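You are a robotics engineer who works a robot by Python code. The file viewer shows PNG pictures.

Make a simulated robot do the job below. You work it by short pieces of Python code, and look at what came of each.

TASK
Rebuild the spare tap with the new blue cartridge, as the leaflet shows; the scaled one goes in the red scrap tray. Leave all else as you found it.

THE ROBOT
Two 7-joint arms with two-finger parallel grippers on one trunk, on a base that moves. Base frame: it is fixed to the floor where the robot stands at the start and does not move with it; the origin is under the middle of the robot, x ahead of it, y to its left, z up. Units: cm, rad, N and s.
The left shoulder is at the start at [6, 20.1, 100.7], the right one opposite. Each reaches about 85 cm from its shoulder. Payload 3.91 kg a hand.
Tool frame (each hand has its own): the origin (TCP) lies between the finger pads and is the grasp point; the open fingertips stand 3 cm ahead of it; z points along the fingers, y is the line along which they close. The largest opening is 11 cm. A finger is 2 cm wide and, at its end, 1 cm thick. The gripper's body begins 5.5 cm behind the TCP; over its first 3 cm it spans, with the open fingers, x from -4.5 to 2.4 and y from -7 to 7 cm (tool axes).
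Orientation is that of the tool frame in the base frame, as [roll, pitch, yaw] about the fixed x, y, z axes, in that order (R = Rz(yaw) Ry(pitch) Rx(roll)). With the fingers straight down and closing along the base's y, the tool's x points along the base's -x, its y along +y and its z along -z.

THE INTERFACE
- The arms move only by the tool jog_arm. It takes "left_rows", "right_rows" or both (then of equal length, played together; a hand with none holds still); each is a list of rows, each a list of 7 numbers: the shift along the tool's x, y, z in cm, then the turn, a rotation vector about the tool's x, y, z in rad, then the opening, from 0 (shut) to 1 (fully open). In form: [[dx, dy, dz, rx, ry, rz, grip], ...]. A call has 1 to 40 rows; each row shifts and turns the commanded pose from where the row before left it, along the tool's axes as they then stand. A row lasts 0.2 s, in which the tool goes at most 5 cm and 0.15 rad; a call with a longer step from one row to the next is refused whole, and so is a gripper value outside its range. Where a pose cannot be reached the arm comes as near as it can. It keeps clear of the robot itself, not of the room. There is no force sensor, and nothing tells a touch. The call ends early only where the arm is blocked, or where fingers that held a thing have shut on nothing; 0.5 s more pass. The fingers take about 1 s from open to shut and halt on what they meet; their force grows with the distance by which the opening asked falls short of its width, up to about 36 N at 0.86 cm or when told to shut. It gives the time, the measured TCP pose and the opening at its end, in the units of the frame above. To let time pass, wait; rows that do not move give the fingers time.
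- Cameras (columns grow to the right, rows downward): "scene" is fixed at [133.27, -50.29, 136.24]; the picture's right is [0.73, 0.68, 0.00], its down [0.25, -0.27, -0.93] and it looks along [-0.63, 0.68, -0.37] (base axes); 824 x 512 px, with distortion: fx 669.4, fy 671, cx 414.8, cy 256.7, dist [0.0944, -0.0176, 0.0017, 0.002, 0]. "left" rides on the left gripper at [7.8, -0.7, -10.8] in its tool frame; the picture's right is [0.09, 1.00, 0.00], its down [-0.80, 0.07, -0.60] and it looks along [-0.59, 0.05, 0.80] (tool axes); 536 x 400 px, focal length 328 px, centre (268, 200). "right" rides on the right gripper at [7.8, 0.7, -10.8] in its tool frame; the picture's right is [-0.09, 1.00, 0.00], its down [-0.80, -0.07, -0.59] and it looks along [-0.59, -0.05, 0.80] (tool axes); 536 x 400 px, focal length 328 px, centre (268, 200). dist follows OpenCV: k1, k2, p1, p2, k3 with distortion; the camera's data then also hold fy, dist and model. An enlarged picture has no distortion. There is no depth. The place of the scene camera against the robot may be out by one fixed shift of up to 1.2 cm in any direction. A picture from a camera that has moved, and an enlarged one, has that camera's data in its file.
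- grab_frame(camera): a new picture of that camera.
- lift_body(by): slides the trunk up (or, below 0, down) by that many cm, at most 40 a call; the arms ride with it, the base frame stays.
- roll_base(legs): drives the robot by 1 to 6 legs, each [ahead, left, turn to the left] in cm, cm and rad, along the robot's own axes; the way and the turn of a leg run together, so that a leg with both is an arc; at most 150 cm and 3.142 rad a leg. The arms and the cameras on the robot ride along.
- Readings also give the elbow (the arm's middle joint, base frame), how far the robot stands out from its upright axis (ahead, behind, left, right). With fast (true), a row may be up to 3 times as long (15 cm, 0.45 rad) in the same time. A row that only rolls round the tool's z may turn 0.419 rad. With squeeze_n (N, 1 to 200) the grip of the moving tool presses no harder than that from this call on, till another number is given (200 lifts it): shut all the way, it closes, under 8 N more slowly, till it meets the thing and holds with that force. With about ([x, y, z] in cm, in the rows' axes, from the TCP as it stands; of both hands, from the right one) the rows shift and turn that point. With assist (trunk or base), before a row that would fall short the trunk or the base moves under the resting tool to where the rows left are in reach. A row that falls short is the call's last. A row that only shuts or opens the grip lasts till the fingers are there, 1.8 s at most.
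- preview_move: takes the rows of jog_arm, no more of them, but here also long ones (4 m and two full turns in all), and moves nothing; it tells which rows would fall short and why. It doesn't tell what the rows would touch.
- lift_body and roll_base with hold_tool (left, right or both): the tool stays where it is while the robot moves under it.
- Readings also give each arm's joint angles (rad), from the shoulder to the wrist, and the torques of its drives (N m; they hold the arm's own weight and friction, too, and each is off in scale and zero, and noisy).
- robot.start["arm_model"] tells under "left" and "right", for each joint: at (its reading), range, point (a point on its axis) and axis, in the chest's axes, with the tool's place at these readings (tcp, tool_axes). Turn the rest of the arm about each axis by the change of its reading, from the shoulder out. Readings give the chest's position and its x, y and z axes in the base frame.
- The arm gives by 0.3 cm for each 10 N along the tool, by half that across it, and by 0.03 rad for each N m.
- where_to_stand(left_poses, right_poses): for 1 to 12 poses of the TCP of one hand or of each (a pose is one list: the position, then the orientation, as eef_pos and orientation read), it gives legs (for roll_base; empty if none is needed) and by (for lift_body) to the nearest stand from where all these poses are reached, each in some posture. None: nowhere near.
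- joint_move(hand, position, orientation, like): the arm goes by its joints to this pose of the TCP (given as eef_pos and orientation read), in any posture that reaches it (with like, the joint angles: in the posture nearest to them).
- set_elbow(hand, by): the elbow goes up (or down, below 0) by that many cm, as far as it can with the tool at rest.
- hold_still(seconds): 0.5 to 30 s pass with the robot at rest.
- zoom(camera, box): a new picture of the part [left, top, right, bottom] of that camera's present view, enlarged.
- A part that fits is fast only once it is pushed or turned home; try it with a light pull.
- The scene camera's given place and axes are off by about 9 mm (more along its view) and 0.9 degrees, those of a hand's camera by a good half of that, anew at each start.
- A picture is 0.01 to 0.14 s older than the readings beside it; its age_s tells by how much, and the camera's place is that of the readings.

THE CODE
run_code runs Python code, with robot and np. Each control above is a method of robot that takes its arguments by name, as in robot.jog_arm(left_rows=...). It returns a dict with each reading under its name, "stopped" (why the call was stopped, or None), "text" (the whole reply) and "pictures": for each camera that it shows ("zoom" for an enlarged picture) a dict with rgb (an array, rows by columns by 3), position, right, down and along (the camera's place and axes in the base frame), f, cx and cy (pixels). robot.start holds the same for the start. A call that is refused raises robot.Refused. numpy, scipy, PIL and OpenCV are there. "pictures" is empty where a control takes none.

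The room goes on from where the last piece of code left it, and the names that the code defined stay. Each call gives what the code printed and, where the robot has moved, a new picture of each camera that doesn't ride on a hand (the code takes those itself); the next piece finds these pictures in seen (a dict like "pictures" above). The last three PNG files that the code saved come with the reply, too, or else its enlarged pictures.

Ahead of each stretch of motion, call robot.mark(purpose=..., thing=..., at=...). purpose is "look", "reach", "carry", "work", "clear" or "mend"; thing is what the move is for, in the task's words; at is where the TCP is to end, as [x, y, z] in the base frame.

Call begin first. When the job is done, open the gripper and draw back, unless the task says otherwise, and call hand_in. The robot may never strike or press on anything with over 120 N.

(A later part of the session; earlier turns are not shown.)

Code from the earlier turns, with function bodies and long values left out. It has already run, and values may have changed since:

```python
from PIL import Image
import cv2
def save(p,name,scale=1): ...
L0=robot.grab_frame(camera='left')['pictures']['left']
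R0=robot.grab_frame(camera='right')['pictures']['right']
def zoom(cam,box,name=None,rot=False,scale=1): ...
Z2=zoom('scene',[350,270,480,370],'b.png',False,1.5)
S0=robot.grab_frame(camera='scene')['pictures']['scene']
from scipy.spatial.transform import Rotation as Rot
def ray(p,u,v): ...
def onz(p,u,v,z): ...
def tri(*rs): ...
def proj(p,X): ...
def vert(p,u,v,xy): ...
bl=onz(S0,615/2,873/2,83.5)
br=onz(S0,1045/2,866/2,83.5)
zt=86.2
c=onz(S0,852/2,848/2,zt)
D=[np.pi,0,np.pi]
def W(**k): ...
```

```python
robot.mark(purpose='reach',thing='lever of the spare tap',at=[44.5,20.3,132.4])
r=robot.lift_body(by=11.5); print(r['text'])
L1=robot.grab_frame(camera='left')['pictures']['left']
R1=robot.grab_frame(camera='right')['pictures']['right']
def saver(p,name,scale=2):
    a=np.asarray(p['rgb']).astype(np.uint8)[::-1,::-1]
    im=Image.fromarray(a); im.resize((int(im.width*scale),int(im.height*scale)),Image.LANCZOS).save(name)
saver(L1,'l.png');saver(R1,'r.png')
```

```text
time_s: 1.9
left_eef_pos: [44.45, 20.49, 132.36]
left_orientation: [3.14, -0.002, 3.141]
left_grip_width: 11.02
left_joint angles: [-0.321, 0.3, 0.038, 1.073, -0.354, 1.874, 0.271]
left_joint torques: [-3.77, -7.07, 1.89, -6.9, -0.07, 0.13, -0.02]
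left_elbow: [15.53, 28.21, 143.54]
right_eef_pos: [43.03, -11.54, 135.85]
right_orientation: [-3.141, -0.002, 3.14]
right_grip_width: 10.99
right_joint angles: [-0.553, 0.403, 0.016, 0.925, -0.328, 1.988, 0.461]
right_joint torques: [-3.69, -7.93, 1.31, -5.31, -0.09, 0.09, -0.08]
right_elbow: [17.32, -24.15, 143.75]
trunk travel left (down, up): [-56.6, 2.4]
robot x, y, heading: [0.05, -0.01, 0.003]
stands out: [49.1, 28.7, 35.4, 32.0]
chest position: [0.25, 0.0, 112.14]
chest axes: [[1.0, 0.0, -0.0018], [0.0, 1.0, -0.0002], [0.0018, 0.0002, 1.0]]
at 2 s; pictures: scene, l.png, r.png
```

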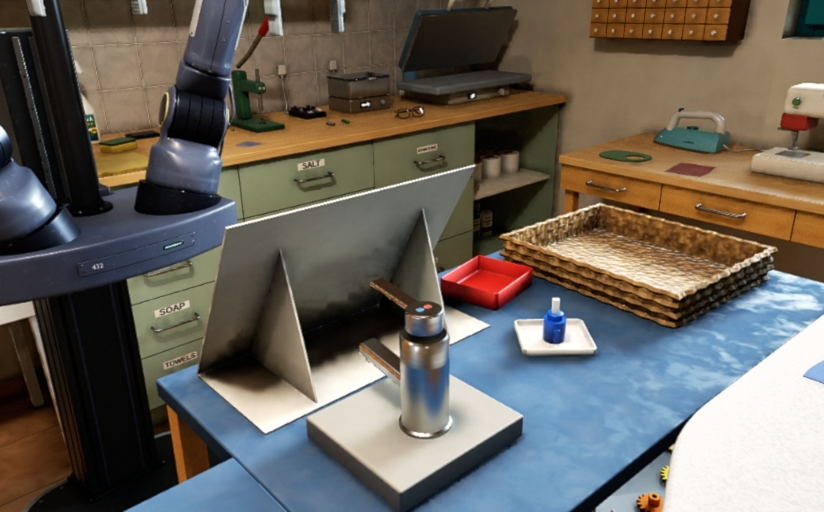

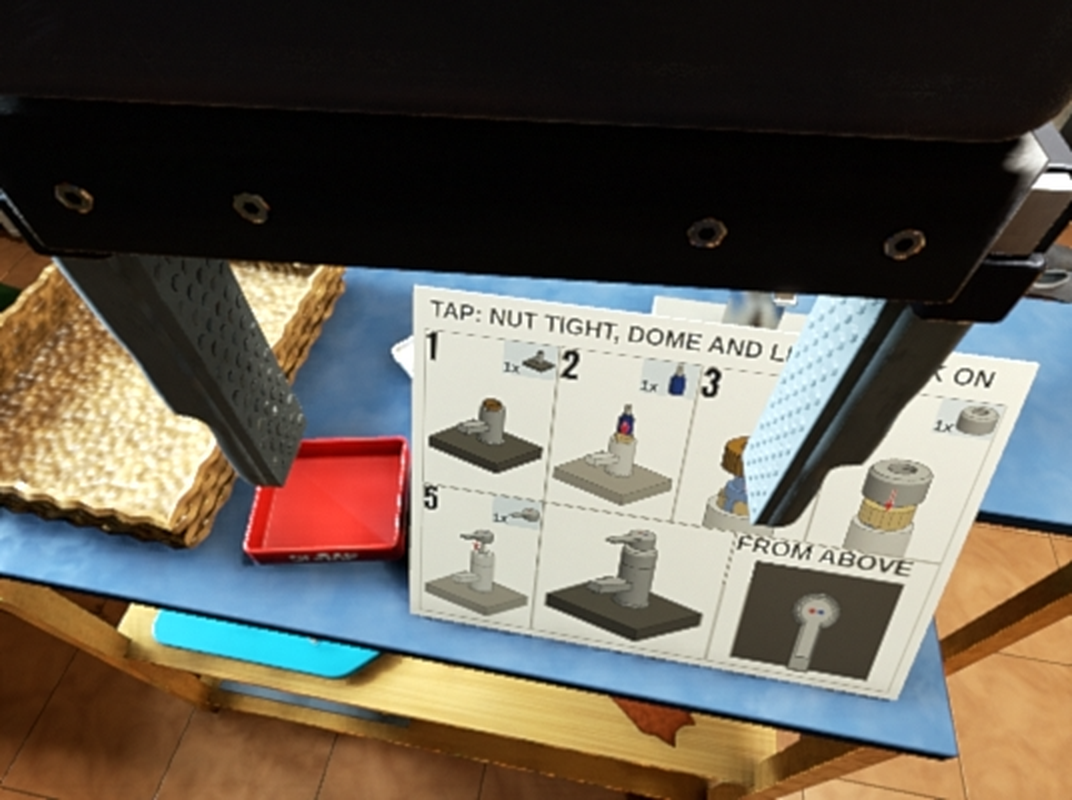

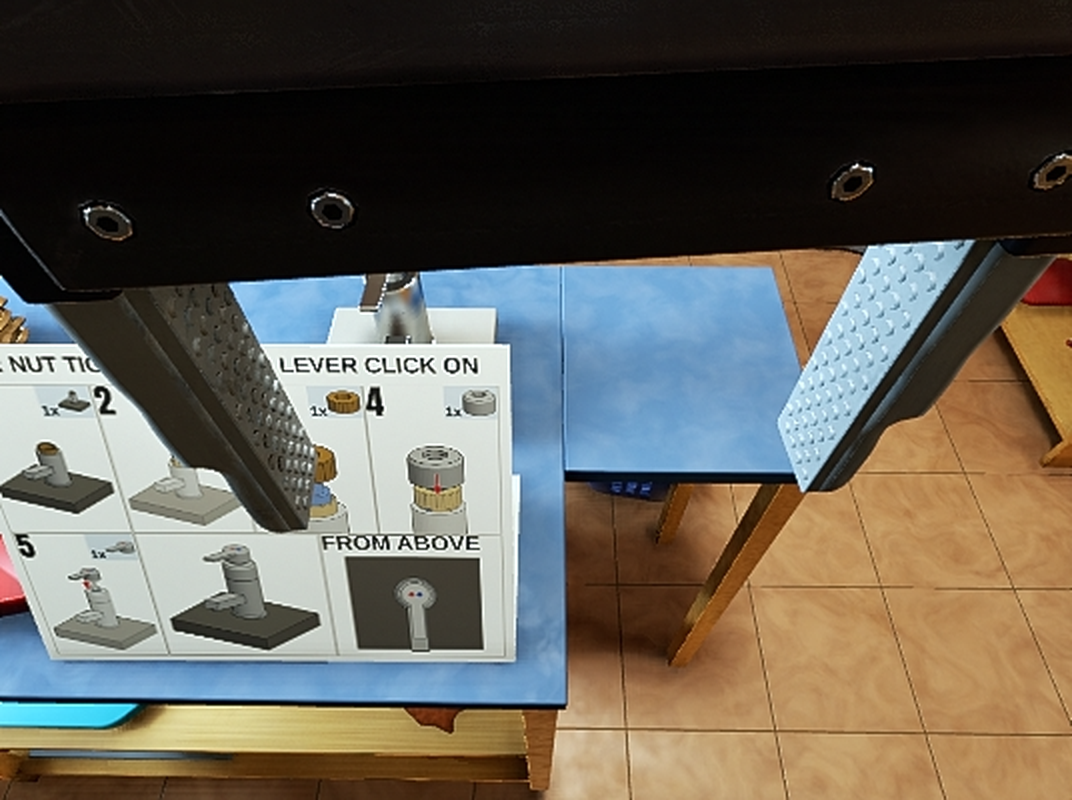

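```python
def un(u,v): return 535.5-u/2+0.25,399.5-v/2+0.25   # rotated 2x picture -> raw px
print('leaf TR',tri(ray(L1,*un(1038,362)),ray(R1,*un(510,345))),tri(ray(L1,*un(1038,362)),ray(R1,*un(510,345)),ray(S0,226,227.5)))
print('leaf TL',tri(ray(L1,*un(415,285)),ray(S0,474.5,164.5)))
print('corner',tri(ray(L1,*un(957,753)),ray(R1,*un(567,704))))
for uv in [(957,753),(500,662),(5,575)]: print('edge',onz(L1,*un(*uv),82.7))
for uv in [(567,704),(5,697)]: print('edgeR',onz(R1,*un(*uv),82.7))
for uv in [(410,438),(404,548),(244,555)]: print('tray',onz(L1,*un(*uv),86.3))
AM=robot.start['arm_model']
def fk(hand,q):
    m=AM[hand]; P=np.array(m['point'],float);A=np.array(m['axis'],float)
    R=np.eye(3);t=np.zeros(3);pts=[]
    for i in range(7):
        pts.append(R@P[i]+t)
        Ri=Rot.from_rotvec(A[i]/np.linalg.norm(A[i])*(q[i]-m['at'][i])).as_matrix()
        t=t+R@(P[i]-Ri@P[i]);R=R@Ri
    return R@np.array(m['tcp'])+t,R@np.array(m['tool_axes']).T,np.array(pts)
from scipy.optimize import least_squares
def Rz(a): return Rot.from_euler('z',a).as_matrix()
RD=np.diag([-1.,1,-1])
def Rd(a): return Rz(a)@RD
def ik(hand,stand,p,R,q0=None,wel=0.02):
    bx,by,h,cz=stand; Rb=Rz(h); tb=np.array([bx,by,cz])
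    m=AM[hand]; lo,hi=np.array(m['range']).T
    def res(q):
        t,Rt,pts=fk(hand,q)
        return np.r_[Rb@t+tb-p,30*Rot.from_matrix((Rb@Rt).T@R).as_rotvec(),wel*(40-pts[3][2])]
    s=least_squares(res,np.clip(q0 if q0 is not None else m['at'],lo+1e-3,hi-1e-3),bounds=(lo,hi))
    t,Rt,pts=fk(hand,s.x)
    return s.x,np.linalg.norm(res(s.x)[:6]),pts@Rb.T+tb
LE=np.array([[66,-10.5,109.7],[70,33,109.7]])
def clear(pts):
    a=np.linspace(0,1,40)[:,None]
    arm=np.vstack([pts[1]*(1-a)+pts[3]*a,pts[3]*(1-a)+pts[5]*a]); e=LE[0]*(1-a)+LE[1]*a
    return np.min(np.linalg.norm(arm[:,None]-e[None],axis=2))
for stand in [(20,14,-0.7,112.1),(20,14,-0.87,112.1),(20,10,-0.87,112.1),(20,18,-0.95,112.1)]:
    print(stand)
    for n,p,a in [('tap',[86.5,2,100],-0.09),('tapup',[86.5,2,112],-0.09),('cart',[84,36,91],-0.9),('cart',[84,36,91],2.3),('tray',[66,42,94],-0.09),('park',[86,19,86],-0.09),('park',[84,-20,86],-0.09)]:
        q,e,pts=ik('left',stand,np.array(p),Rd(a)); print(' ',n,q,round(e,2),'elbow',pts[3],'clear',round(clear(pts),1))
zoom('left',[180,140,335,245],'a.png',True,2);
```

```text
leaf TR (array([ 68.2 , -11.91, 108.85]), [0.05, 0.05]) (array([ 67.06, -11.19, 110.34]), [0.5, 0.69, 0.48])
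leaf TL (array([ 70.14,  31.48, 110.79]), [0.37, 0.37])
corner (array([ 48.38, -15.05,  80.9 ]), [0.19, 0.19])
edge [ 48.23 -14.07  82.7 ]
edge [52.02 24.21 82.7 ]
edge [55.74 72.41 82.7 ]
edgeR [ 47.83 -14.94  82.7 ]
edgeR [52.89 35.86 82.7 ]
tray [72.35 35.9  86.3 ]
tray [60.36 34.01 86.3 ]
tray [58.38 48.5  86.3 ]
(20, 14, -0.7, 112.1)
  tap [-0.05  0.85 -0.46  1.12 -0.    1.14  0.36] 0.01 elbow [ 60.97  14.3  133.57] clear 18.2
  tapup [-0.12  0.75 -0.51  0.93 -0.    1.44  0.36] 0.01 elbow [ 58.6   15.43 136.42] clear 25.2
  cart [ 0.65  0.62 -0.37  1.49 -0.    0.77 -1.12] 0.01 elbow [ 62.72  31.26 133.83] clear 11.5
  cart [ 0.65  0.62 -0.37  1.49 -0.    0.77  2.08] 0.01 elbow [ 62.72  31.26 133.83] clear 11.5
  tray [ 0.7   0.23 -0.55  2.08 -0.    0.54 -0.61] 0.0 elbow [ 52.19  34.09 141.34] clear 11.0
  park [ 0.33  0.86 -0.39  1.42 -0.    0.71  0.05] 0.01 elbow [ 65.78  21.76 130.11] clear 10.9
  park [-0.05  1.66 -0.34  0.05 -0.01  1.45  0.69] 0.39 elbow [ 61.52   2.03 110.06] clear 0.5
(20, 14, -0.87, 112.1)
  tap [ 0.1   0.71 -0.49  1.27 -0.    1.07  0.32] 0.01 elbow [ 61.45  12.85 135.61] clear 19.0
  tapup [-0.01  0.59 -0.58  1.1  -0.    1.37  0.32] 0.0 elbow [ 58.42  14.16 138.61] clear 25.2
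  cart [ 0.96  0.55 -0.27  1.53 -0.    0.75 -1.19] 0.01 elbow [ 63.58  29.86 134.29] clear 11.7
  cart [ 1.89  0.99  1.38  1.8  -1.57  1.24 -3.  ] 8.68 elbow [ 57.52  49.66 120.34] clear 4.8
  tray [ 1.36  0.19 -0.15  2.07 -0.    0.54 -0.72] 0.0 elbow [ 53.02  32.59 141.26] clear 11.0
  park [ 0.56  0.75 -0.36  1.51 -0.    0.66 -0.01] 0.01 elbow [ 66.97  20.43 131.19] clear 11.7
  park [ 0.04  1.35 -0.36  0.61 -0.    1.16  0.67] 0.03 elbow [ 63.18  -0.27 118.85] clear 6.2
(20, 10, -0.87, 112.1)
  tap [ 0.14  0.65 -0.51  1.35 -0.    1.03  0.25] 0.01 elbow [ 61.22  10.82 136.54] clear 19.3
  tapup [ 0.    0.53 -0.63  1.17  0.    1.34  0.25] 0.0 elbow [ 57.8   12.01 139.56] clear 25.5
  cart [ 1.08  0.56 -0.21  1.47 -0.    0.78 -1.27] 0.01 elbow [ 63.47  28.   133.6 ] clear 11.5
  cart [ 1.93  0.9   1.27  1.82 -1.57  1.08 -3.  ] 10.53 elbow [ 56.32  45.32 123.49] clear 3.8
  tray [-1.05 -0.26 -2.57  1.98 -0.27  0.6  -0.58] 0.0 elbow [ 50.34  33.7  140.18] clear 11.0
  park [ 0.65  0.73 -0.34  1.52 -0.    0.65 -0.1 ] 0.01 elbow [ 67.    18.81 131.26] clear 11.7
  park [ 0.04  1.23 -0.37  0.84 -0.    1.04  0.62] 0.02 elbow [ 63.58  -2.47 122.34] clear 8.4
(20, 18, -0.95, 112.1)
  tap [ 0.14  0.71 -0.49  1.25 -0.    1.08  0.37] 0.01 elbow [ 61.84  14.11 135.31] clear 19.0
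  tapup [ 0.03  0.59 -0.57  1.07  0.    1.38  0.37] 0.0 elbow [ 58.98  15.52 138.29] clear 24.8
  cart [ 0.99  0.52 -0.26  1.59 -0.    0.72 -1.14] 0.01 elbow [ 63.98  31.01 134.91] clear 11.9
  cart [ 1.96  1.05  1.47  1.8  -1.57  1.31 -3.  ] 7.31 elbow [ 58.77  52.12 118.72] clear 6.0
  tray [ 1.42  0.15 -0.11  2.14 -0.    0.51 -0.67] 0.0 elbow [ 53.34  33.78 141.81] clear 11.0
  park [ 0.58  0.74 -0.36  1.53 -0.    0.65  0.04] 0.01 elbow [ 67.31  21.41 131.38] clear 11.8
  park [ 0.1   1.4  -0.35  0.46 -0.    1.24  0.7 ] 0.04 elbow [ 63.26   1.08 116.58] clear 4.7
at 2 s; pictures: a.png
```

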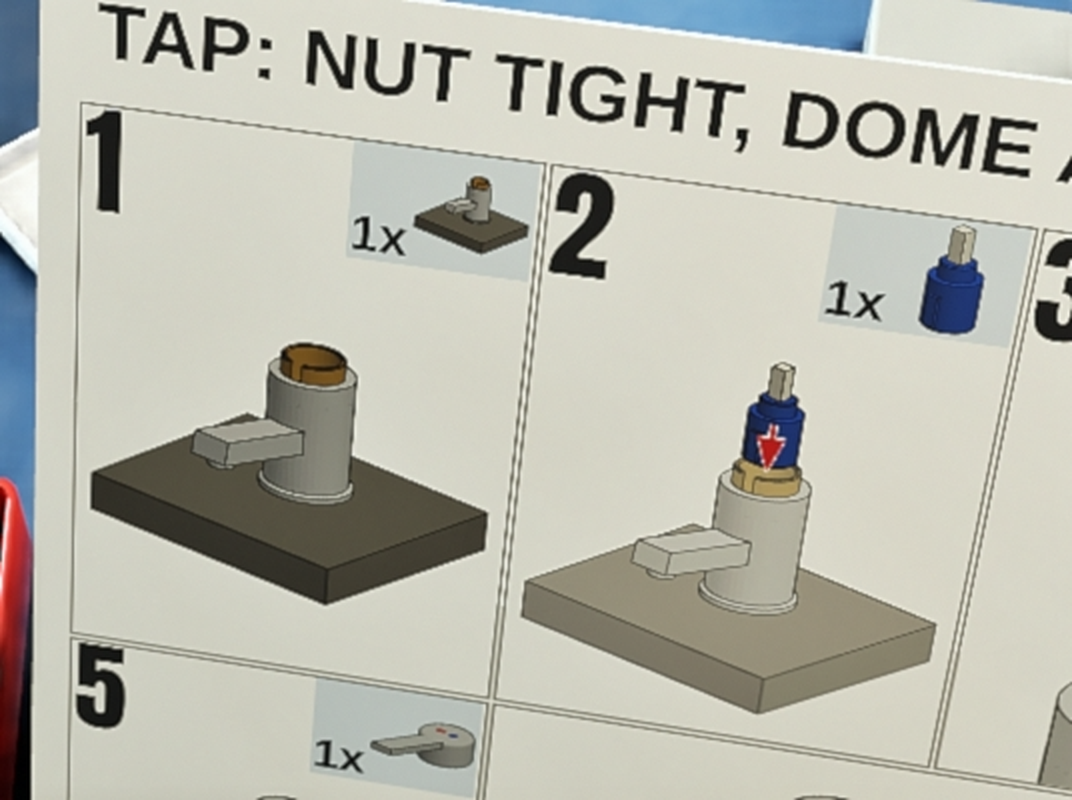

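```python
def leg_to(cur,goal):
    th=goal[2]-cur[2]; d=(Rz(-cur[2])[:2,:2])@(np.array(goal[:2])-np.array(cur[:2]))
    M=np.array([[np.sin(th),-(1-np.cos(th))],[1-np.cos(th),np.sin(th)]])/th
    a,l=np.linalg.solve(M,d); return [float(a),float(l),float(th)]
GOAL=(19.5,14,-0.8)
lg=leg_to(r['robot x, y, heading'],GOAL);print(lg)
robot.mark(purpose='reach',thing='lever of the spare tap',at=[65.2,-3.6,132.4])
r=robot.roll_base(legs=[[x*0.25 for x in lg]]); print(r['text'])
L2=robot.grab_frame(camera='left')['pictures']['left']
saver(L2,'l.png')
c=proj(L2,[63,6,100])[0]; zoom('left',[c[0]-80,c[1]-60,c[0]+80,c[1]+60],'a.png',True,2);
```

```text
[12.831566896941762, 21.019743835411713, -0.803]
time_s: 3.5
left_eef_pos: [51.35, 15.65, 132.42]
left_orientation: [3.141, -0.001, 2.937]
left_grip_width: 11.02
left_joint angles: [-0.323, 0.302, 0.038, 1.073, -0.354, 1.876, 0.271]
left_joint torques: [-3.31, -7.87, 1.86, -6.57, 0.01, 0.11, 0.01]
left_elbow: [24.55, 29.47, 143.37]
right_eef_pos: [43.52, -15.15, 135.82]
right_orientation: [-3.141, -0.004, 2.938]
right_grip_width: 10.99
right_joint angles: [-0.553, 0.403, 0.016, 0.923, -0.328, 1.99, 0.461]
right_joint torques: [-3.79, -8.73, 1.71, -5.43, 0.0, 0.09, 0.01]
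right_elbow: [15.78, -22.53, 143.83]
trunk travel left (down, up): [-56.6, 2.4]
robot x, y, heading: [3.45, 4.87, -0.205]
stands out: [49.1, 28.7, 35.4, 32.0]
chest position: [4.0, 5.0, 112.17]
chest axes: [[0.9792, -0.2029, -0.0019], [0.2029, 0.9792, -0.0003], [0.0019, 0.0, 1.0]]
at 4 s; pictures: scene, l.png, a.png
```

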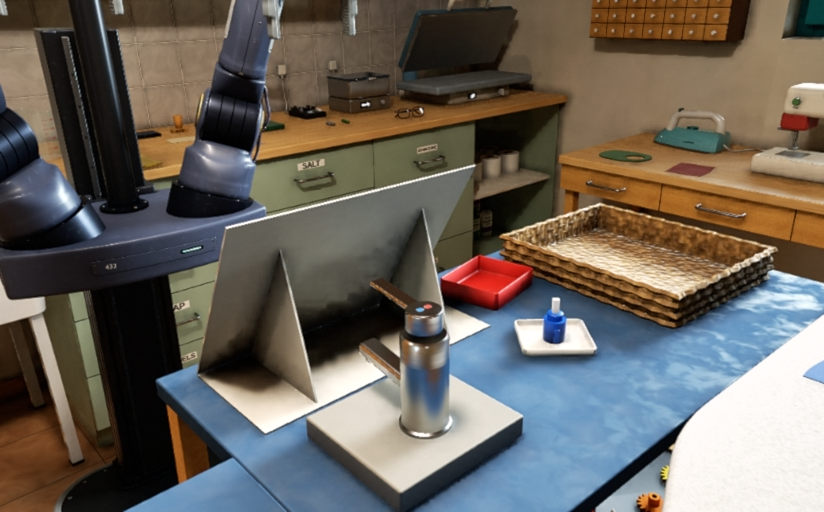

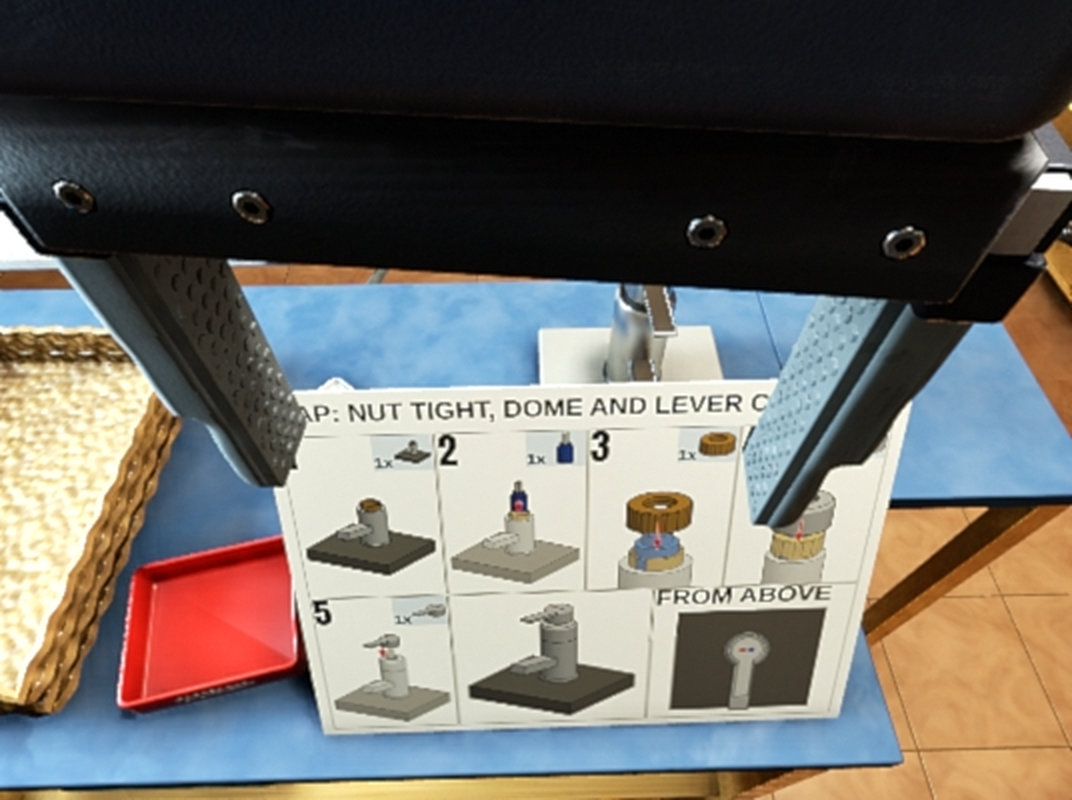

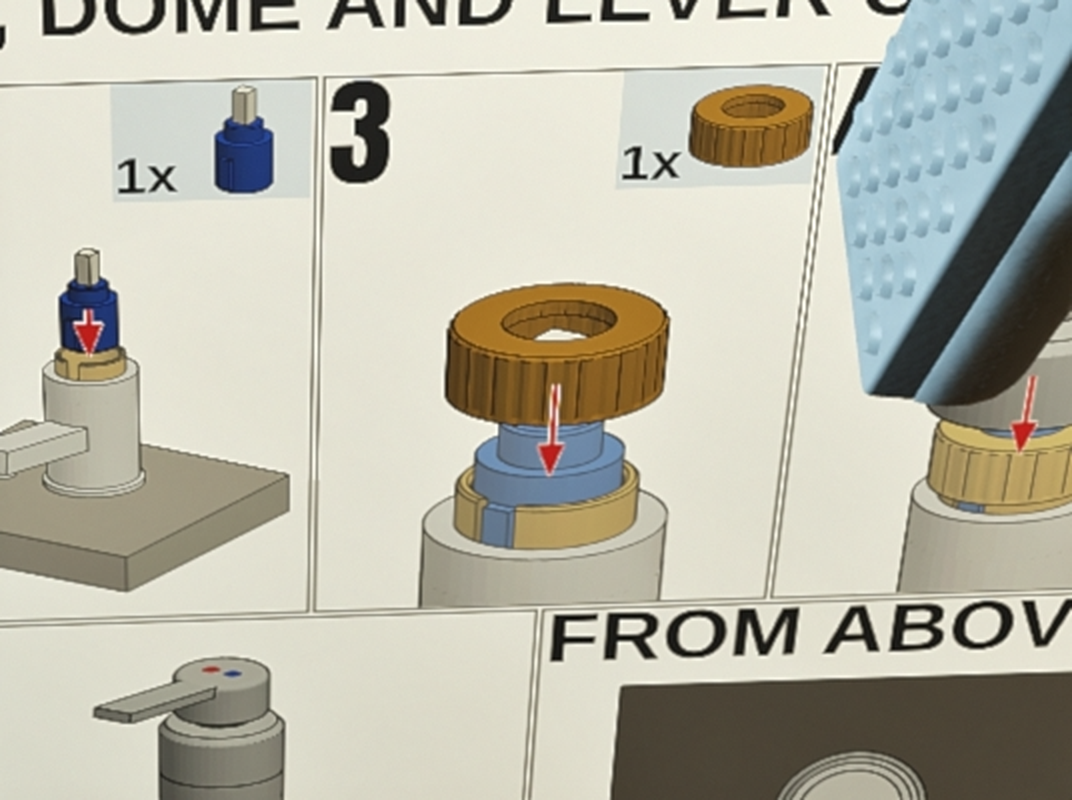

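```python
lg=leg_to(r['robot x, y, heading'],GOAL);print(lg)
r=robot.roll_base(legs=[lg]); print(r['text'])
L3=robot.grab_frame(camera='left')['pictures']['left']
saver(L3,'l.png')
R3=robot.grab_frame(camera='right')['pictures']['right']
saver(R3,'r.png')
```

```text
[9.81285753764363, 15.965801874183821, -0.5950000000000001]
time_s: 5.9
left_eef_pos: [65.72, -3.8, 132.39]
left_orientation: [-3.14, -0.001, 2.341]
left_grip_width: 11.02
left_joint angles: [-0.323, 0.302, 0.038, 1.073, -0.354, 1.876, 0.271]
left_joint torques: [-3.27, -7.22, 1.73, -7.09, -0.02, 0.08, -0.01]
left_elbow: [51.16, 22.55, 143.69]
right_eef_pos: [41.81, -24.96, 135.9]
right_orientation: [3.141, -0.003, 2.344]
right_grip_width: 10.99
right_joint angles: [-0.553, 0.403, 0.016, 0.923, -0.328, 1.99, 0.461]
right_joint torques: [-3.71, -8.39, 1.43, -5.52, -0.03, 0.07, -0.01]
right_elbow: [14.81, -15.43, 143.81]
trunk travel left (down, up): [-56.6, 2.4]
robot x, y, heading: [20.12, 13.72, -0.803]
stands out: [49.1, 28.7, 35.4, 32.0]
chest position: [20.21, 13.76, 112.08]
chest axes: [[0.6965, -0.7175, -0.0019], [0.7175, 0.6965, -0.0003], [0.0015, -0.0011, 1.0]]
at 6 s; pictures: scene, l.png, r.png
```

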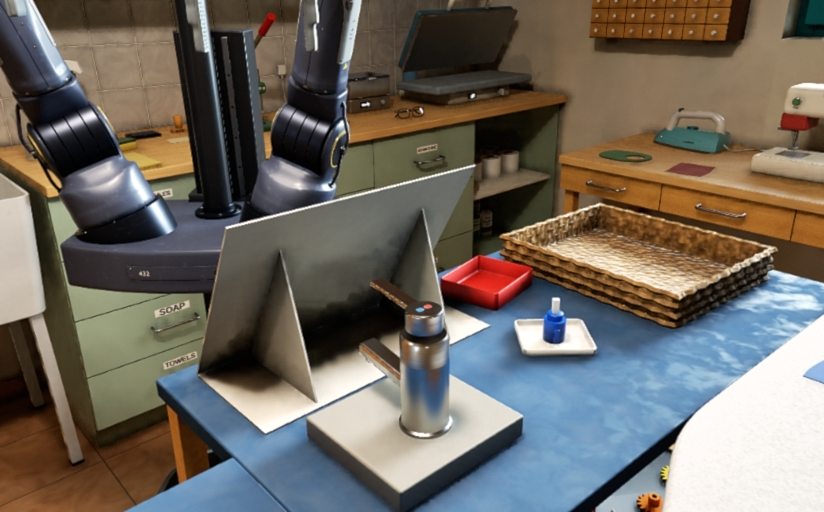

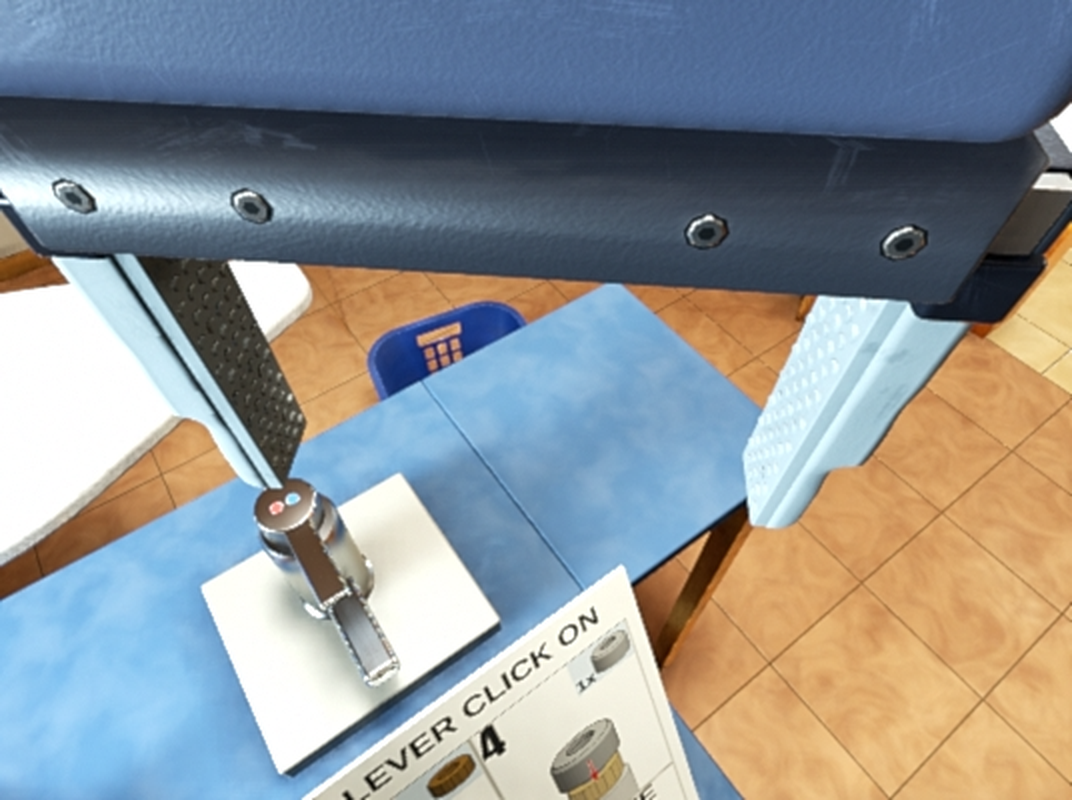

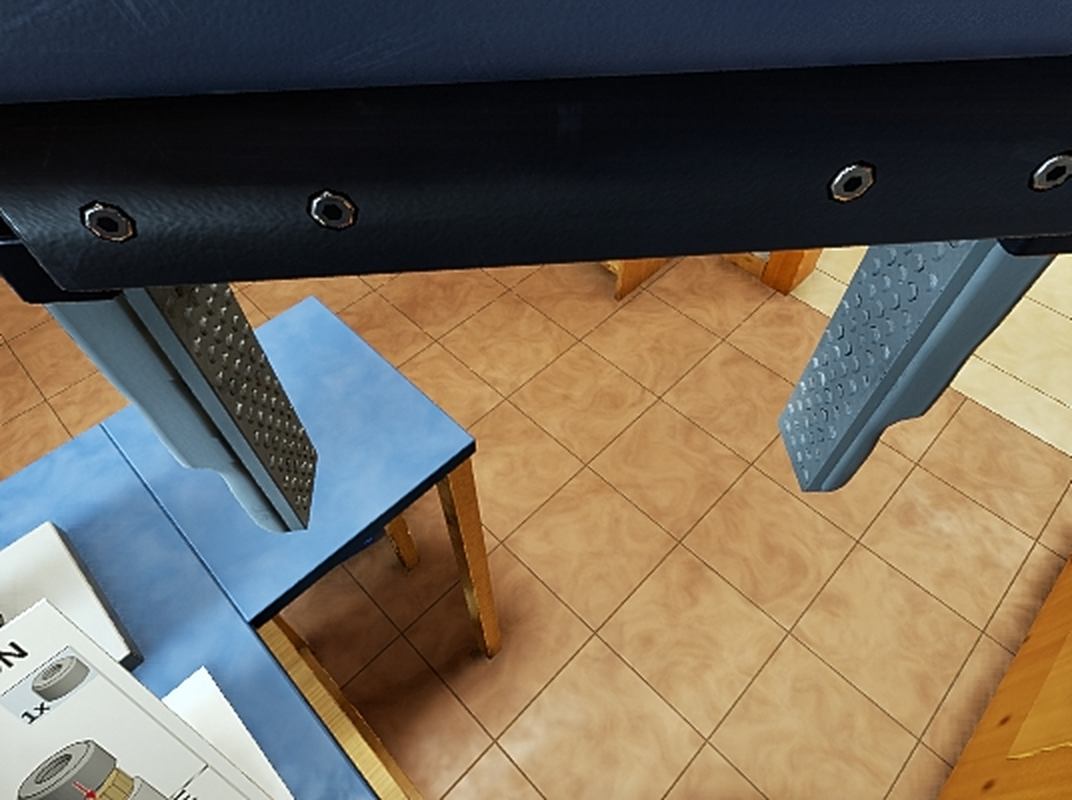

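```python
def pose(r,h='left'):
    return np.array(r[h+'_eef_pos'],float),Rot.from_euler('xyz',r[h+'_orientation']).as_matrix()
def zc(cam,c,w,name=None,rot=False,scale=2):
    W_,H_=(824,512) if cam=='scene' else (536,400)
    h=w*H_/W_
    l=min(max(c[0]-w/2,0),W_-w);t=min(max(c[1]-h/2,0),H_-h)
    p=zoom(cam,[l,t,l+w,t+h],name,rot,scale); p['tool']=pose(r); p['cam']=cam
    return p
def blob(p,fn,near=None,minA=30):
    a=np.asarray(p['rgb']).astype(float)
    m=fn(a[...,0],a[...,1],a[...,2]).astype(np.uint8)
    n,lab,st,ce=cv2.connectedComponentsWithStats(m)
    return [(ce[i].round(1).tolist(),st[i].tolist()) for i in range(1,n) if st[i,4]>minA]
A3=zc('left',un(310,560),110,'a.png')
print(blob(A3,lambda R,G,B:(R>200)&(R-G>45)&(R-B>40)&(abs(G-B)<30)))
print(blob(A3,lambda R,G,B:(B>200)&(B-R>50)))
print(blob(Z2,lambda R,G,B:(R>200)&(R-G>45)&(G>90)&(abs(G-B)<30),minA=200))
print(blob(Z2,lambda R,G,B:(B>215)&(B-R>110),minA=200))
F1=zc('left',un(765,480),90,'b.png');F2=zc('left',un(275,450),90,'c.png')
for p in (A3,F1,F2): print({k:v for k,v in p.items() if k!='rgb'})
```

```text
[([350.6, 327.5], [337, 315, 29, 25, 555])]
[([473.4, 261.5], [379, 0, 157, 400, 30101]), ([369.5, 224.1], [362, 215, 16, 20, 58]), ([200.2, 379.0], [103, 333, 190, 67, 5543]), ([310.7, 349.5], [297, 338, 28, 24, 529])]
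[([601.8, 26.1], [550, 0, 109, 58, 2921]), ([652.1, 53.3], [625, 38, 49, 31, 407]), ([800.5, 113.1], [759, 101, 65, 22, 249]), ([477.4, 186.6], [460, 179, 36, 17, 473])]
[([437.1, 203.1], [421, 197, 33, 13, 328])]
{'position': array([ 59.75,   1.36, 143.26]), 'right': array([0.65, 0.76, 0.  ]), 'down': array([ 0.61, -0.53,  0.59]), 'along': array([ 0.45, -0.39, -0.81]), 'f': 1597.0, 'cx': -281.6, 'cy': 591.0, 'age_s': 0.111, 'tool': (array([ 65.72,  -3.8 , 132.39]), array([[-0.7 ,  0.72, -0.  ],
       [ 0.72,  0.7 , -0.  ],
       [ 0.  , -0.  , -1.  ]])), 'cam': 'left'}
{'position': array([ 59.75,   1.36, 143.26]), 'right': array([0.65, 0.76, 0.  ]), 'down': array([ 0.61, -0.53,  0.59]), 'along': array([ 0.45, -0.39, -0.81]), 'f': 1952.1, 'cx': 951.7, 'cy': 439.7, 'age_s': 0.111, 'tool': (array([ 65.72,  -3.8 , 132.39]), array([[-0.7 ,  0.72, -0.  ],
       [ 0.72,  0.7 , -0.  ],
       [ 0.  , -0.  , -1.  ]])), 'cam': 'left'}
{'position': array([ 59.75,   1.36, 143.26]), 'right': array([0.65, 0.76, 0.  ]), 'down': array([ 0.61, -0.53,  0.59]), 'along': array([ 0.45, -0.39, -0.81]), 'f': 1952.1, 'cx': -507.4, 'cy': 350.4, 'age_s': 0.111, 'tool': (array([ 65.72,  -3.8 , 132.39]), array([[-0.7 ,  0.72, -0.  ],
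       [ 0.72,  0.7 , -0.  ],
       [ 0.  , -0.  , -1.  ]])), 'cam': 'left'}
at 6 s; pictures: a.png, b.png, c.png
```

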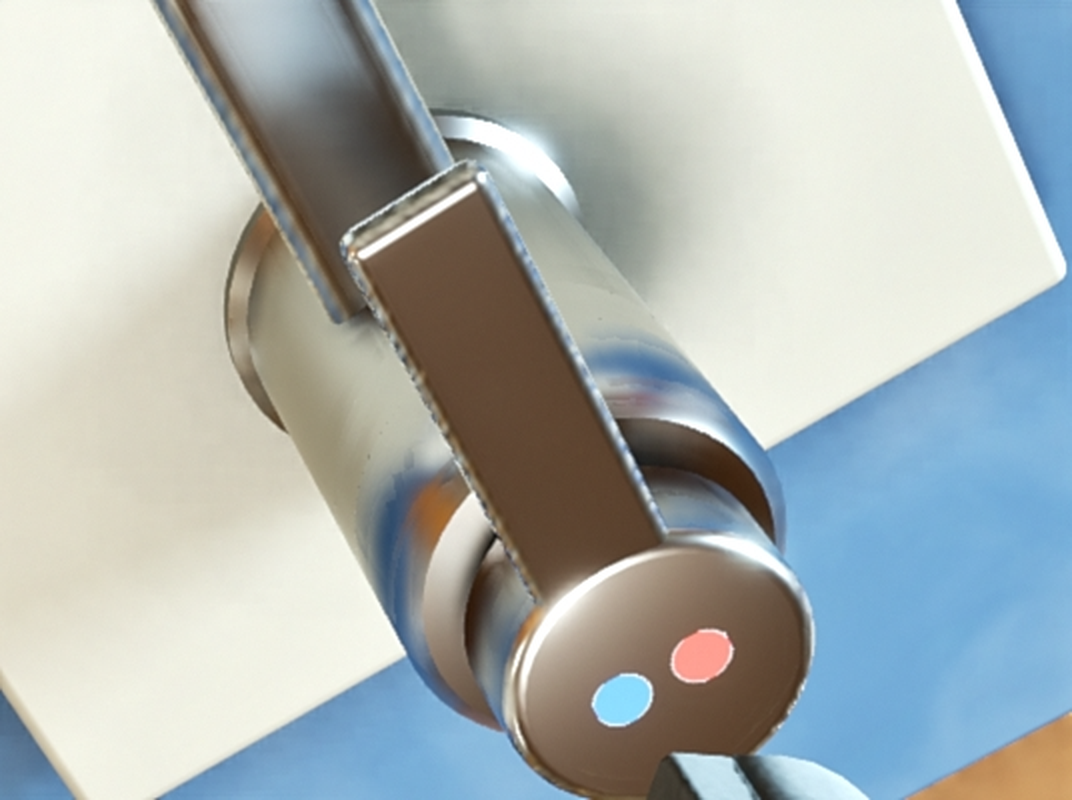

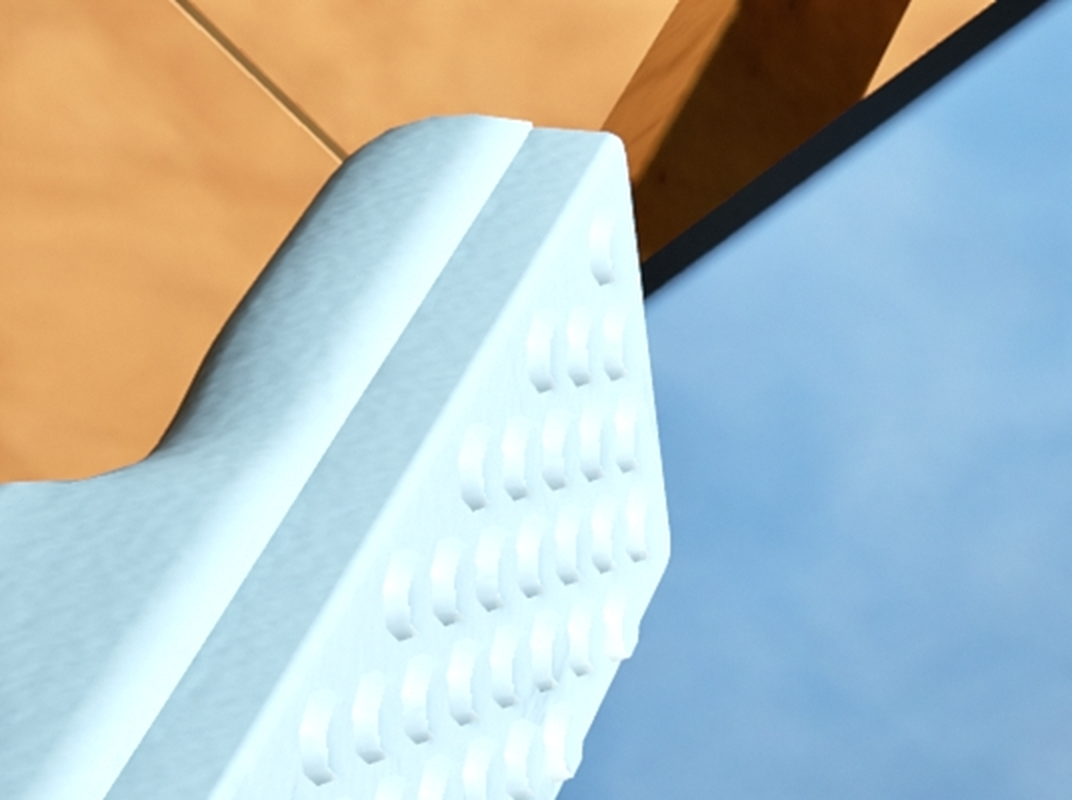

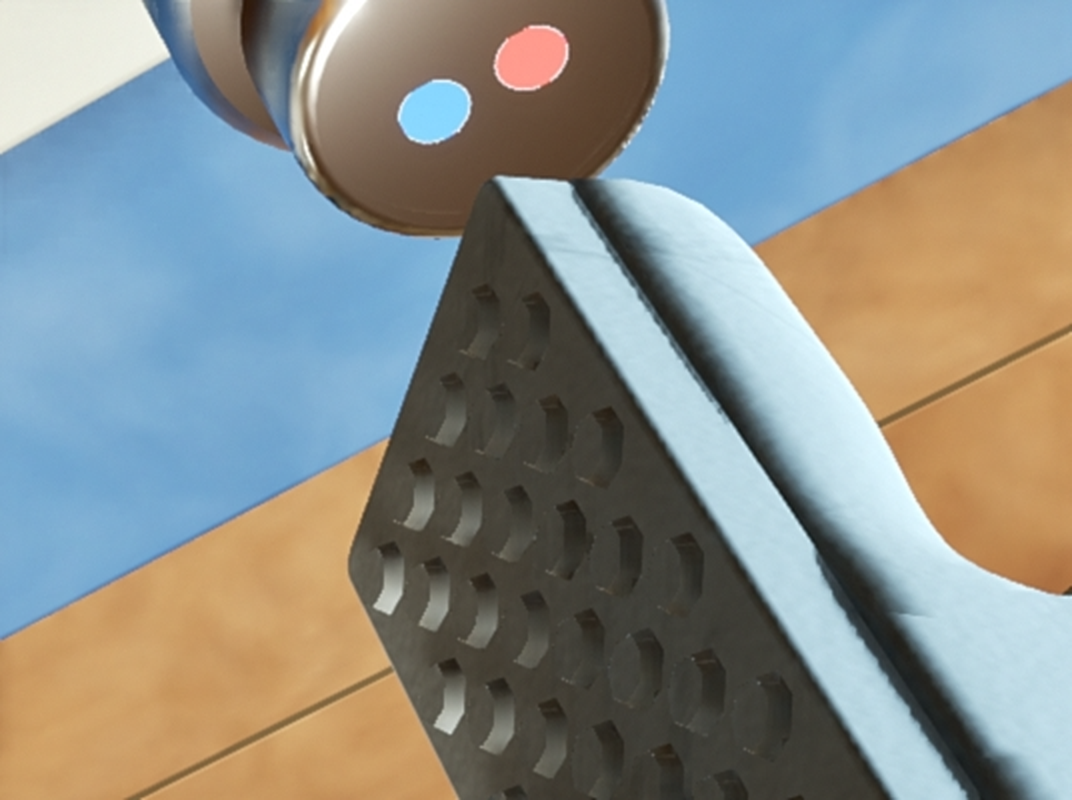

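```python
red=tri(ray(A3,350.6,327.5),ray(Z2,477.4,186.6));blue=tri(ray(A3,310.7,349.5),ray(Z2,437.1,203.1))
print(red,blue)
p0,R0_=pose(r)
def tool_ray(p,u,v):
    o,d=ray(p,u,v);t,R=p['tool'];return R.T@(o-t),R.T@d
FP=[(F1,624/2,131/2,(1,-5.51,3)),(F1,672/2,560/2,(-1,-5.51,3)),(F2,487/2,175/2,(1,5.51,3)),(F2,345/2,571/2,(-1,5.51,3))]
for p,u,v,X in FP:
    o,d=tool_ray(p,u,v); print(o,o+d*(3-o[2])/d[2],X)
for uvL,uvS in [((399,474),(802,988)),((500,621),(613,835)),((201,587),(1046,832))]:
    print(tri(ray(L3,*un(*uvL)),ray(S0,uvS[0]/2,uvS[1]/2)))
print('lever tip',tri(ray(A3,348/2,250/2),ray(Z2,274/1.5,95/1.5)),tri(ray(A3,482/2,170/2),ray(Z2,363/1.5,58/1.5)))
```

```text
(array([ 87.21,   1.49, 102.65]), [0.23, 0.23]) (array([ 87.09,   0.29, 102.64]), [0.22, 0.22])
[  7.87  -0.71 -10.86] [ 0.85 -5.03  3.  ] (1, -5.51, 3)
[  7.87  -0.71 -10.86] [-1.1  -5.04  3.  ] (-1, -5.51, 3)
[  7.87  -0.71 -10.86] [0.83 5.99 3.  ] (1, 5.51, 3)
[  7.87  -0.71 -10.86] [-1.11  5.98  3.  ] (-1, 5.51, 3)
(array([93.24, -9.44, 86.79]), [0.25, 0.25])
(array([75.44, -7.83, 87.01]), [0.27, 0.27])
(array([95.09, 10.27, 87.1 ]), [0.4, 0.4])
lever tip (array([ 78.53,   0.78, 103.33]), [0.19, 0.19]) (array([ 78.7 ,   2.6 , 103.43]), [0.19, 0.19])
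at 6 s; pictures: none, as the robot has not moved
```

```python
from scipy.spatial.transform import Slerp
G=1.0
def mkrows(p,R,g,wps,v=3.5,w=0.14,blend=3.0,ease=True):
    """wps: list of (pos,R,grip); a polyline with rounded corners, eased at both ends"""
    P=[np.array(p,float)];Rs=[R];Gs=[g]
    for a in wps:
        P.append(np.array(a[0],float));Rs.append(a[1] if a[1] is not None else Rs[-1]);Gs.append(a[2] if len(a)>2 and a[2] is not None else Gs[-1])
    T=[0]
    for i in range(1,len(P)):
        T.append(T[-1]+max(np.linalg.norm(P[i]-P[i-1])/v,Rot.from_matrix(Rs[i-1].T@Rs[i]).magnitude()/w,1e-3))
    T=np.array(T);P=np.array(P);sl=Slerp(T,Rot.from_matrix(np.array(Rs)))
    def lin(t): return np.array([np.interp(t,T,P[:,k]) for k in range(3)])
    def pos(t):
        for i in range(1,len(P)-1):
            l0=np.linalg.norm(P[i]-P[i-1]);l1=np.linalg.norm(P[i+1]-P[i])
            if min(l0,l1)<1e-3 or blend<=0: continue
            a=(T[i]-T[i-1])*min(0.5,blend/l0);b=(T[i+1]-T[i])*min(0.5,blend/l1)
            if T[i]-a<t<T[i]+b:
                s=(t-T[i]+a)/(a+b);return (1-s)**2*lin(T[i]-a)+2*s*(1-s)*P[i]+s*s*lin(T[i]+b)
        return lin(t)
    n=1
    while True:
        wt=np.ones(n)
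        if ease and n>=2: wt[-1]=0.45
        if ease and n>=3: wt[0]=0.6
        if ease and n>=5: wt[-2]=0.8
        if wt.sum()>=T[-1]-1e-9: break
        n+=1
    ts=np.minimum(np.cumsum(wt)/wt.sum()*T[-1],T[-1])
    rows=[];pc,Rc=P[0],R
    for t in ts:
        pn,Rn=pos(t),sl([t]).as_matrix()[0]
        rows.append([float(x) for x in np.r_[Rc.T@(pn-pc),Rot.from_matrix(Rc.T@Rn).as_rotvec(),np.interp(t,T,Gs)]]);pc,Rc=pn,Rn
    return rows
def yaw_of(R): return float(np.arctan2(-R[1,0],-R[0,0]))
def rep(tag=''):
    p,R=pose(r)
    print(tag,'t',r['time_s'],'pos',p,'a %.3f'%yaw_of(R),'zaxis',np.round(R[:2,2],4).tolist(),'w',r['left_grip_width'],'stopped',r['stopped'])
    print('   q',r['left_joint angles'],'tau',r['left_joint torques'],'elb',r['left_elbow'],'chest',r['chest position'])
def jog(rows,tag='',**k):
    global r,G
    r=robot.jog_arm(left_rows=rows,**k);G=rows[-1][6];rep(tag);return r
def go(wps,tag='',v=3.5,w=0.14,blend=3.0,frm=None,ease=True,pre=[],post=[],**k):
    global CMD
    p,R=frm if frm is not None else CMD
    rows=pre+mkrows(p,R,pre[-1][6] if pre else G,wps,v,w,blend,ease)+post
    jog(rows,tag,**k)
    for x in rows:
        p=p+R@np.array(x[:3]);R=R@Rot.from_rotvec(x[3:6]).as_matrix()
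    CMD=(p,R) if not r['stopped'] else pose(r)
    print('   rows',len(rows),'meas-cmd',pose(r)[0]-p)
CMD=pose(r)
AT=-0.093
wp=[([87.1,0.4,109.5],Rd(AT),0.68)]
print(robot.preview_move(left_rows=mkrows(*CMD,G,wp))['text'])
robot.mark(purpose='reach',thing='lever',at=[87.1,0.4,103.3])
go(wp)
def look(name='l.png',cam='left'):
    p=robot.grab_frame(camera=cam)['pictures'][cam];p['tool']=pose(r);p['cam']=cam
    if name: save(p,name,2)
    return p
L4=look()
A4=zc('left',proj(L4,[87.1,0.9,102.6])[0],130,'a.png')
S4=zc('scene',(420,270),240,'b.png',scale=1.5)
```

```text
every row is in reach
 t 8.7 pos [ 87.08   0.55 109.42] a -0.094 zaxis [0.0042, 0.0022] w 7.6 stopped None
   q [0.115, 0.651, -0.197, 1.051, -0.227, 1.354, 0.476] tau [-4.95, -12.77, 1.32, -7.22, -0.11, 0.09, -0.01] elb [61.27, 17.28, 136.63] chest [20.23, 13.76, 112.08]
   rows 11 meas-cmd [-0.02  0.15 -0.08]
at 9 s; pictures: scene, l.png, a.png, b.png
```

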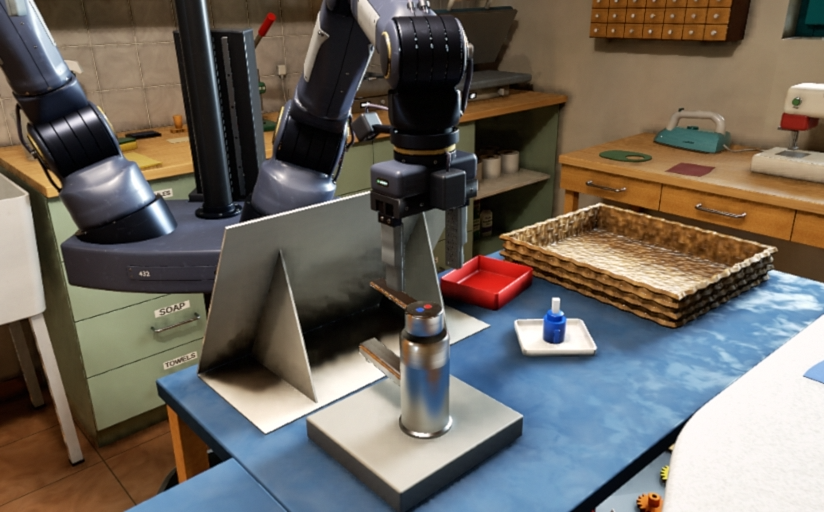

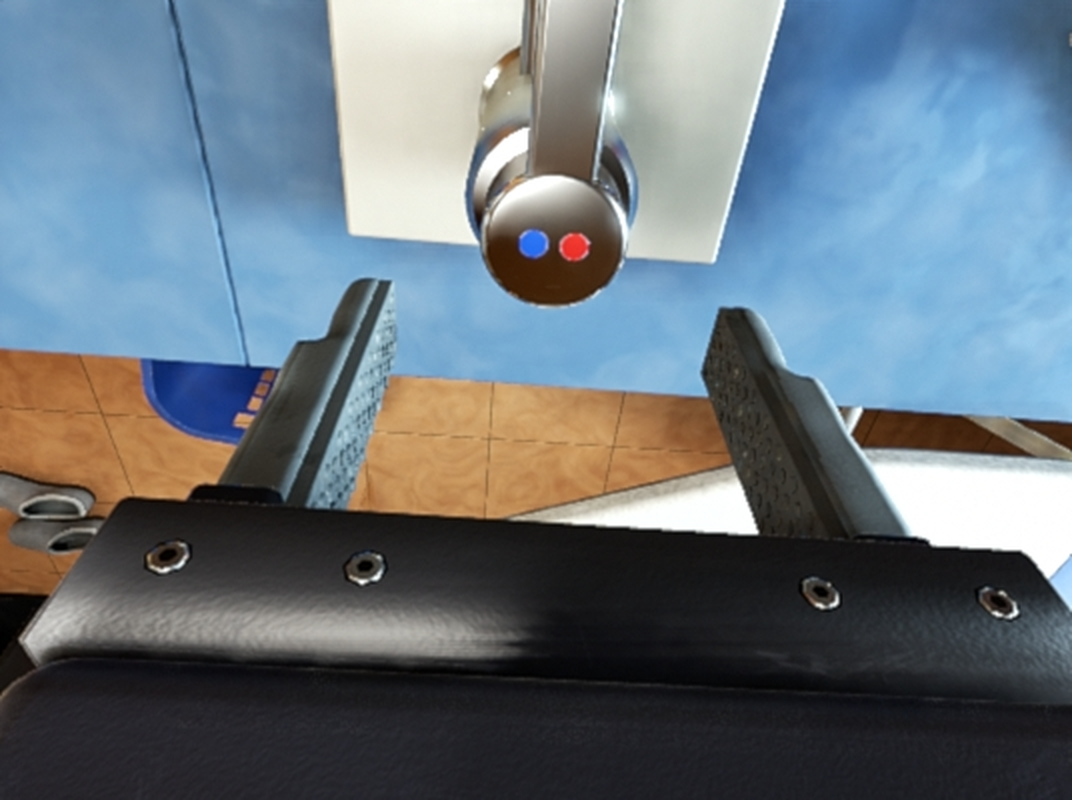

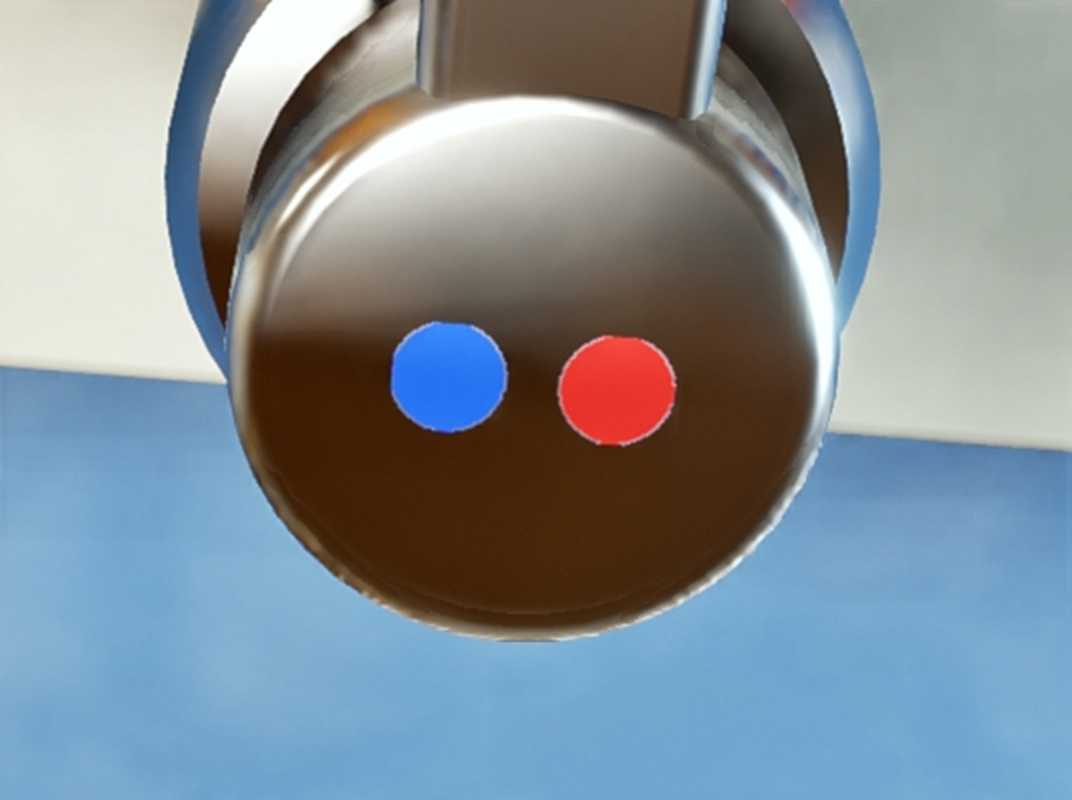

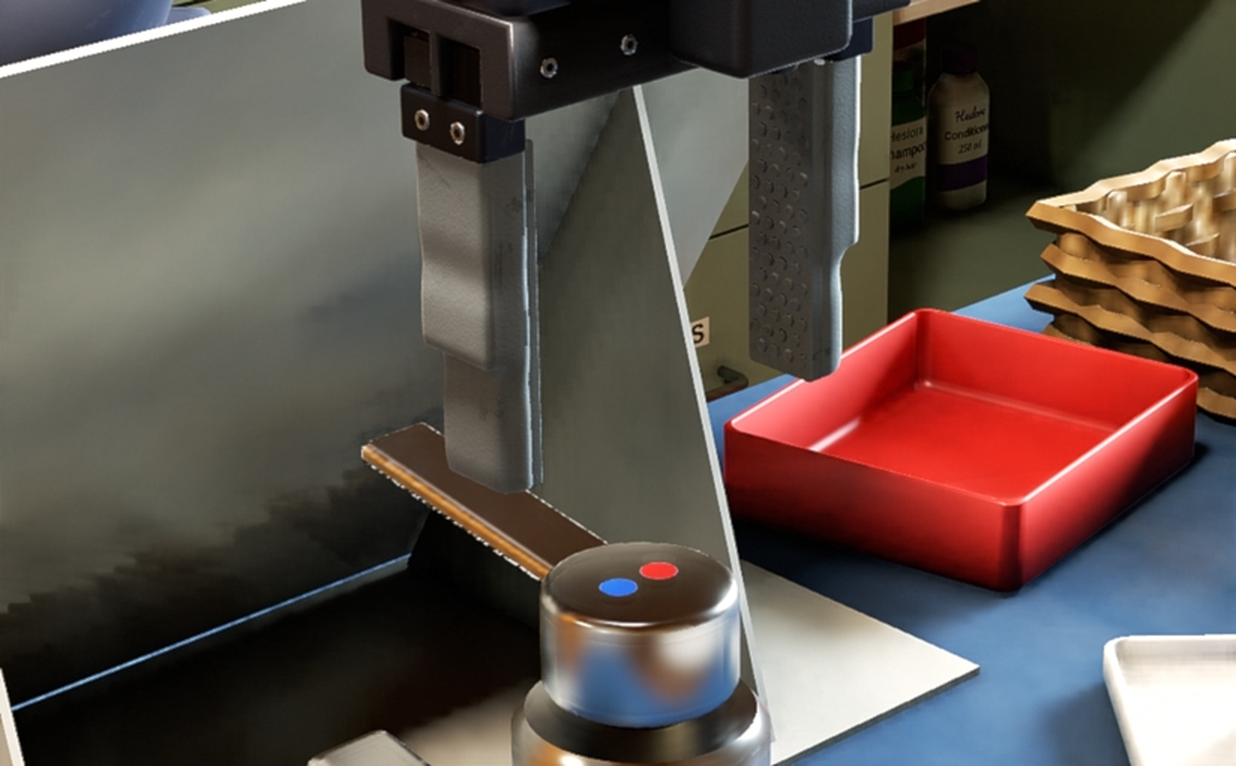

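```python
for p in (A3,A4):
    t,R=p['tool'];print(np.round(R.T@(p['position']-t),3).tolist(),np.round(R.T@p['along'],4).tolist(),np.round(R.T@p['right'],4).tolist())
F3=zc('left',(190,160),90,'a.png');F4=zc('left',(360,160),90,'b.png')
S5=zc('scene',(425,275),137,'c.png',scale=1.5)
```

```text
[7.871, -0.71, -10.861] [-0.5908, 0.0532, 0.8051] [0.0871, 0.9962, -0.0021]
[7.686, -0.868, -10.913] [-0.5921, 0.0511, 0.8042] [0.0864, 0.9963, 0.0003]
at 9 s; pictures: a.png, b.png, c.png
```

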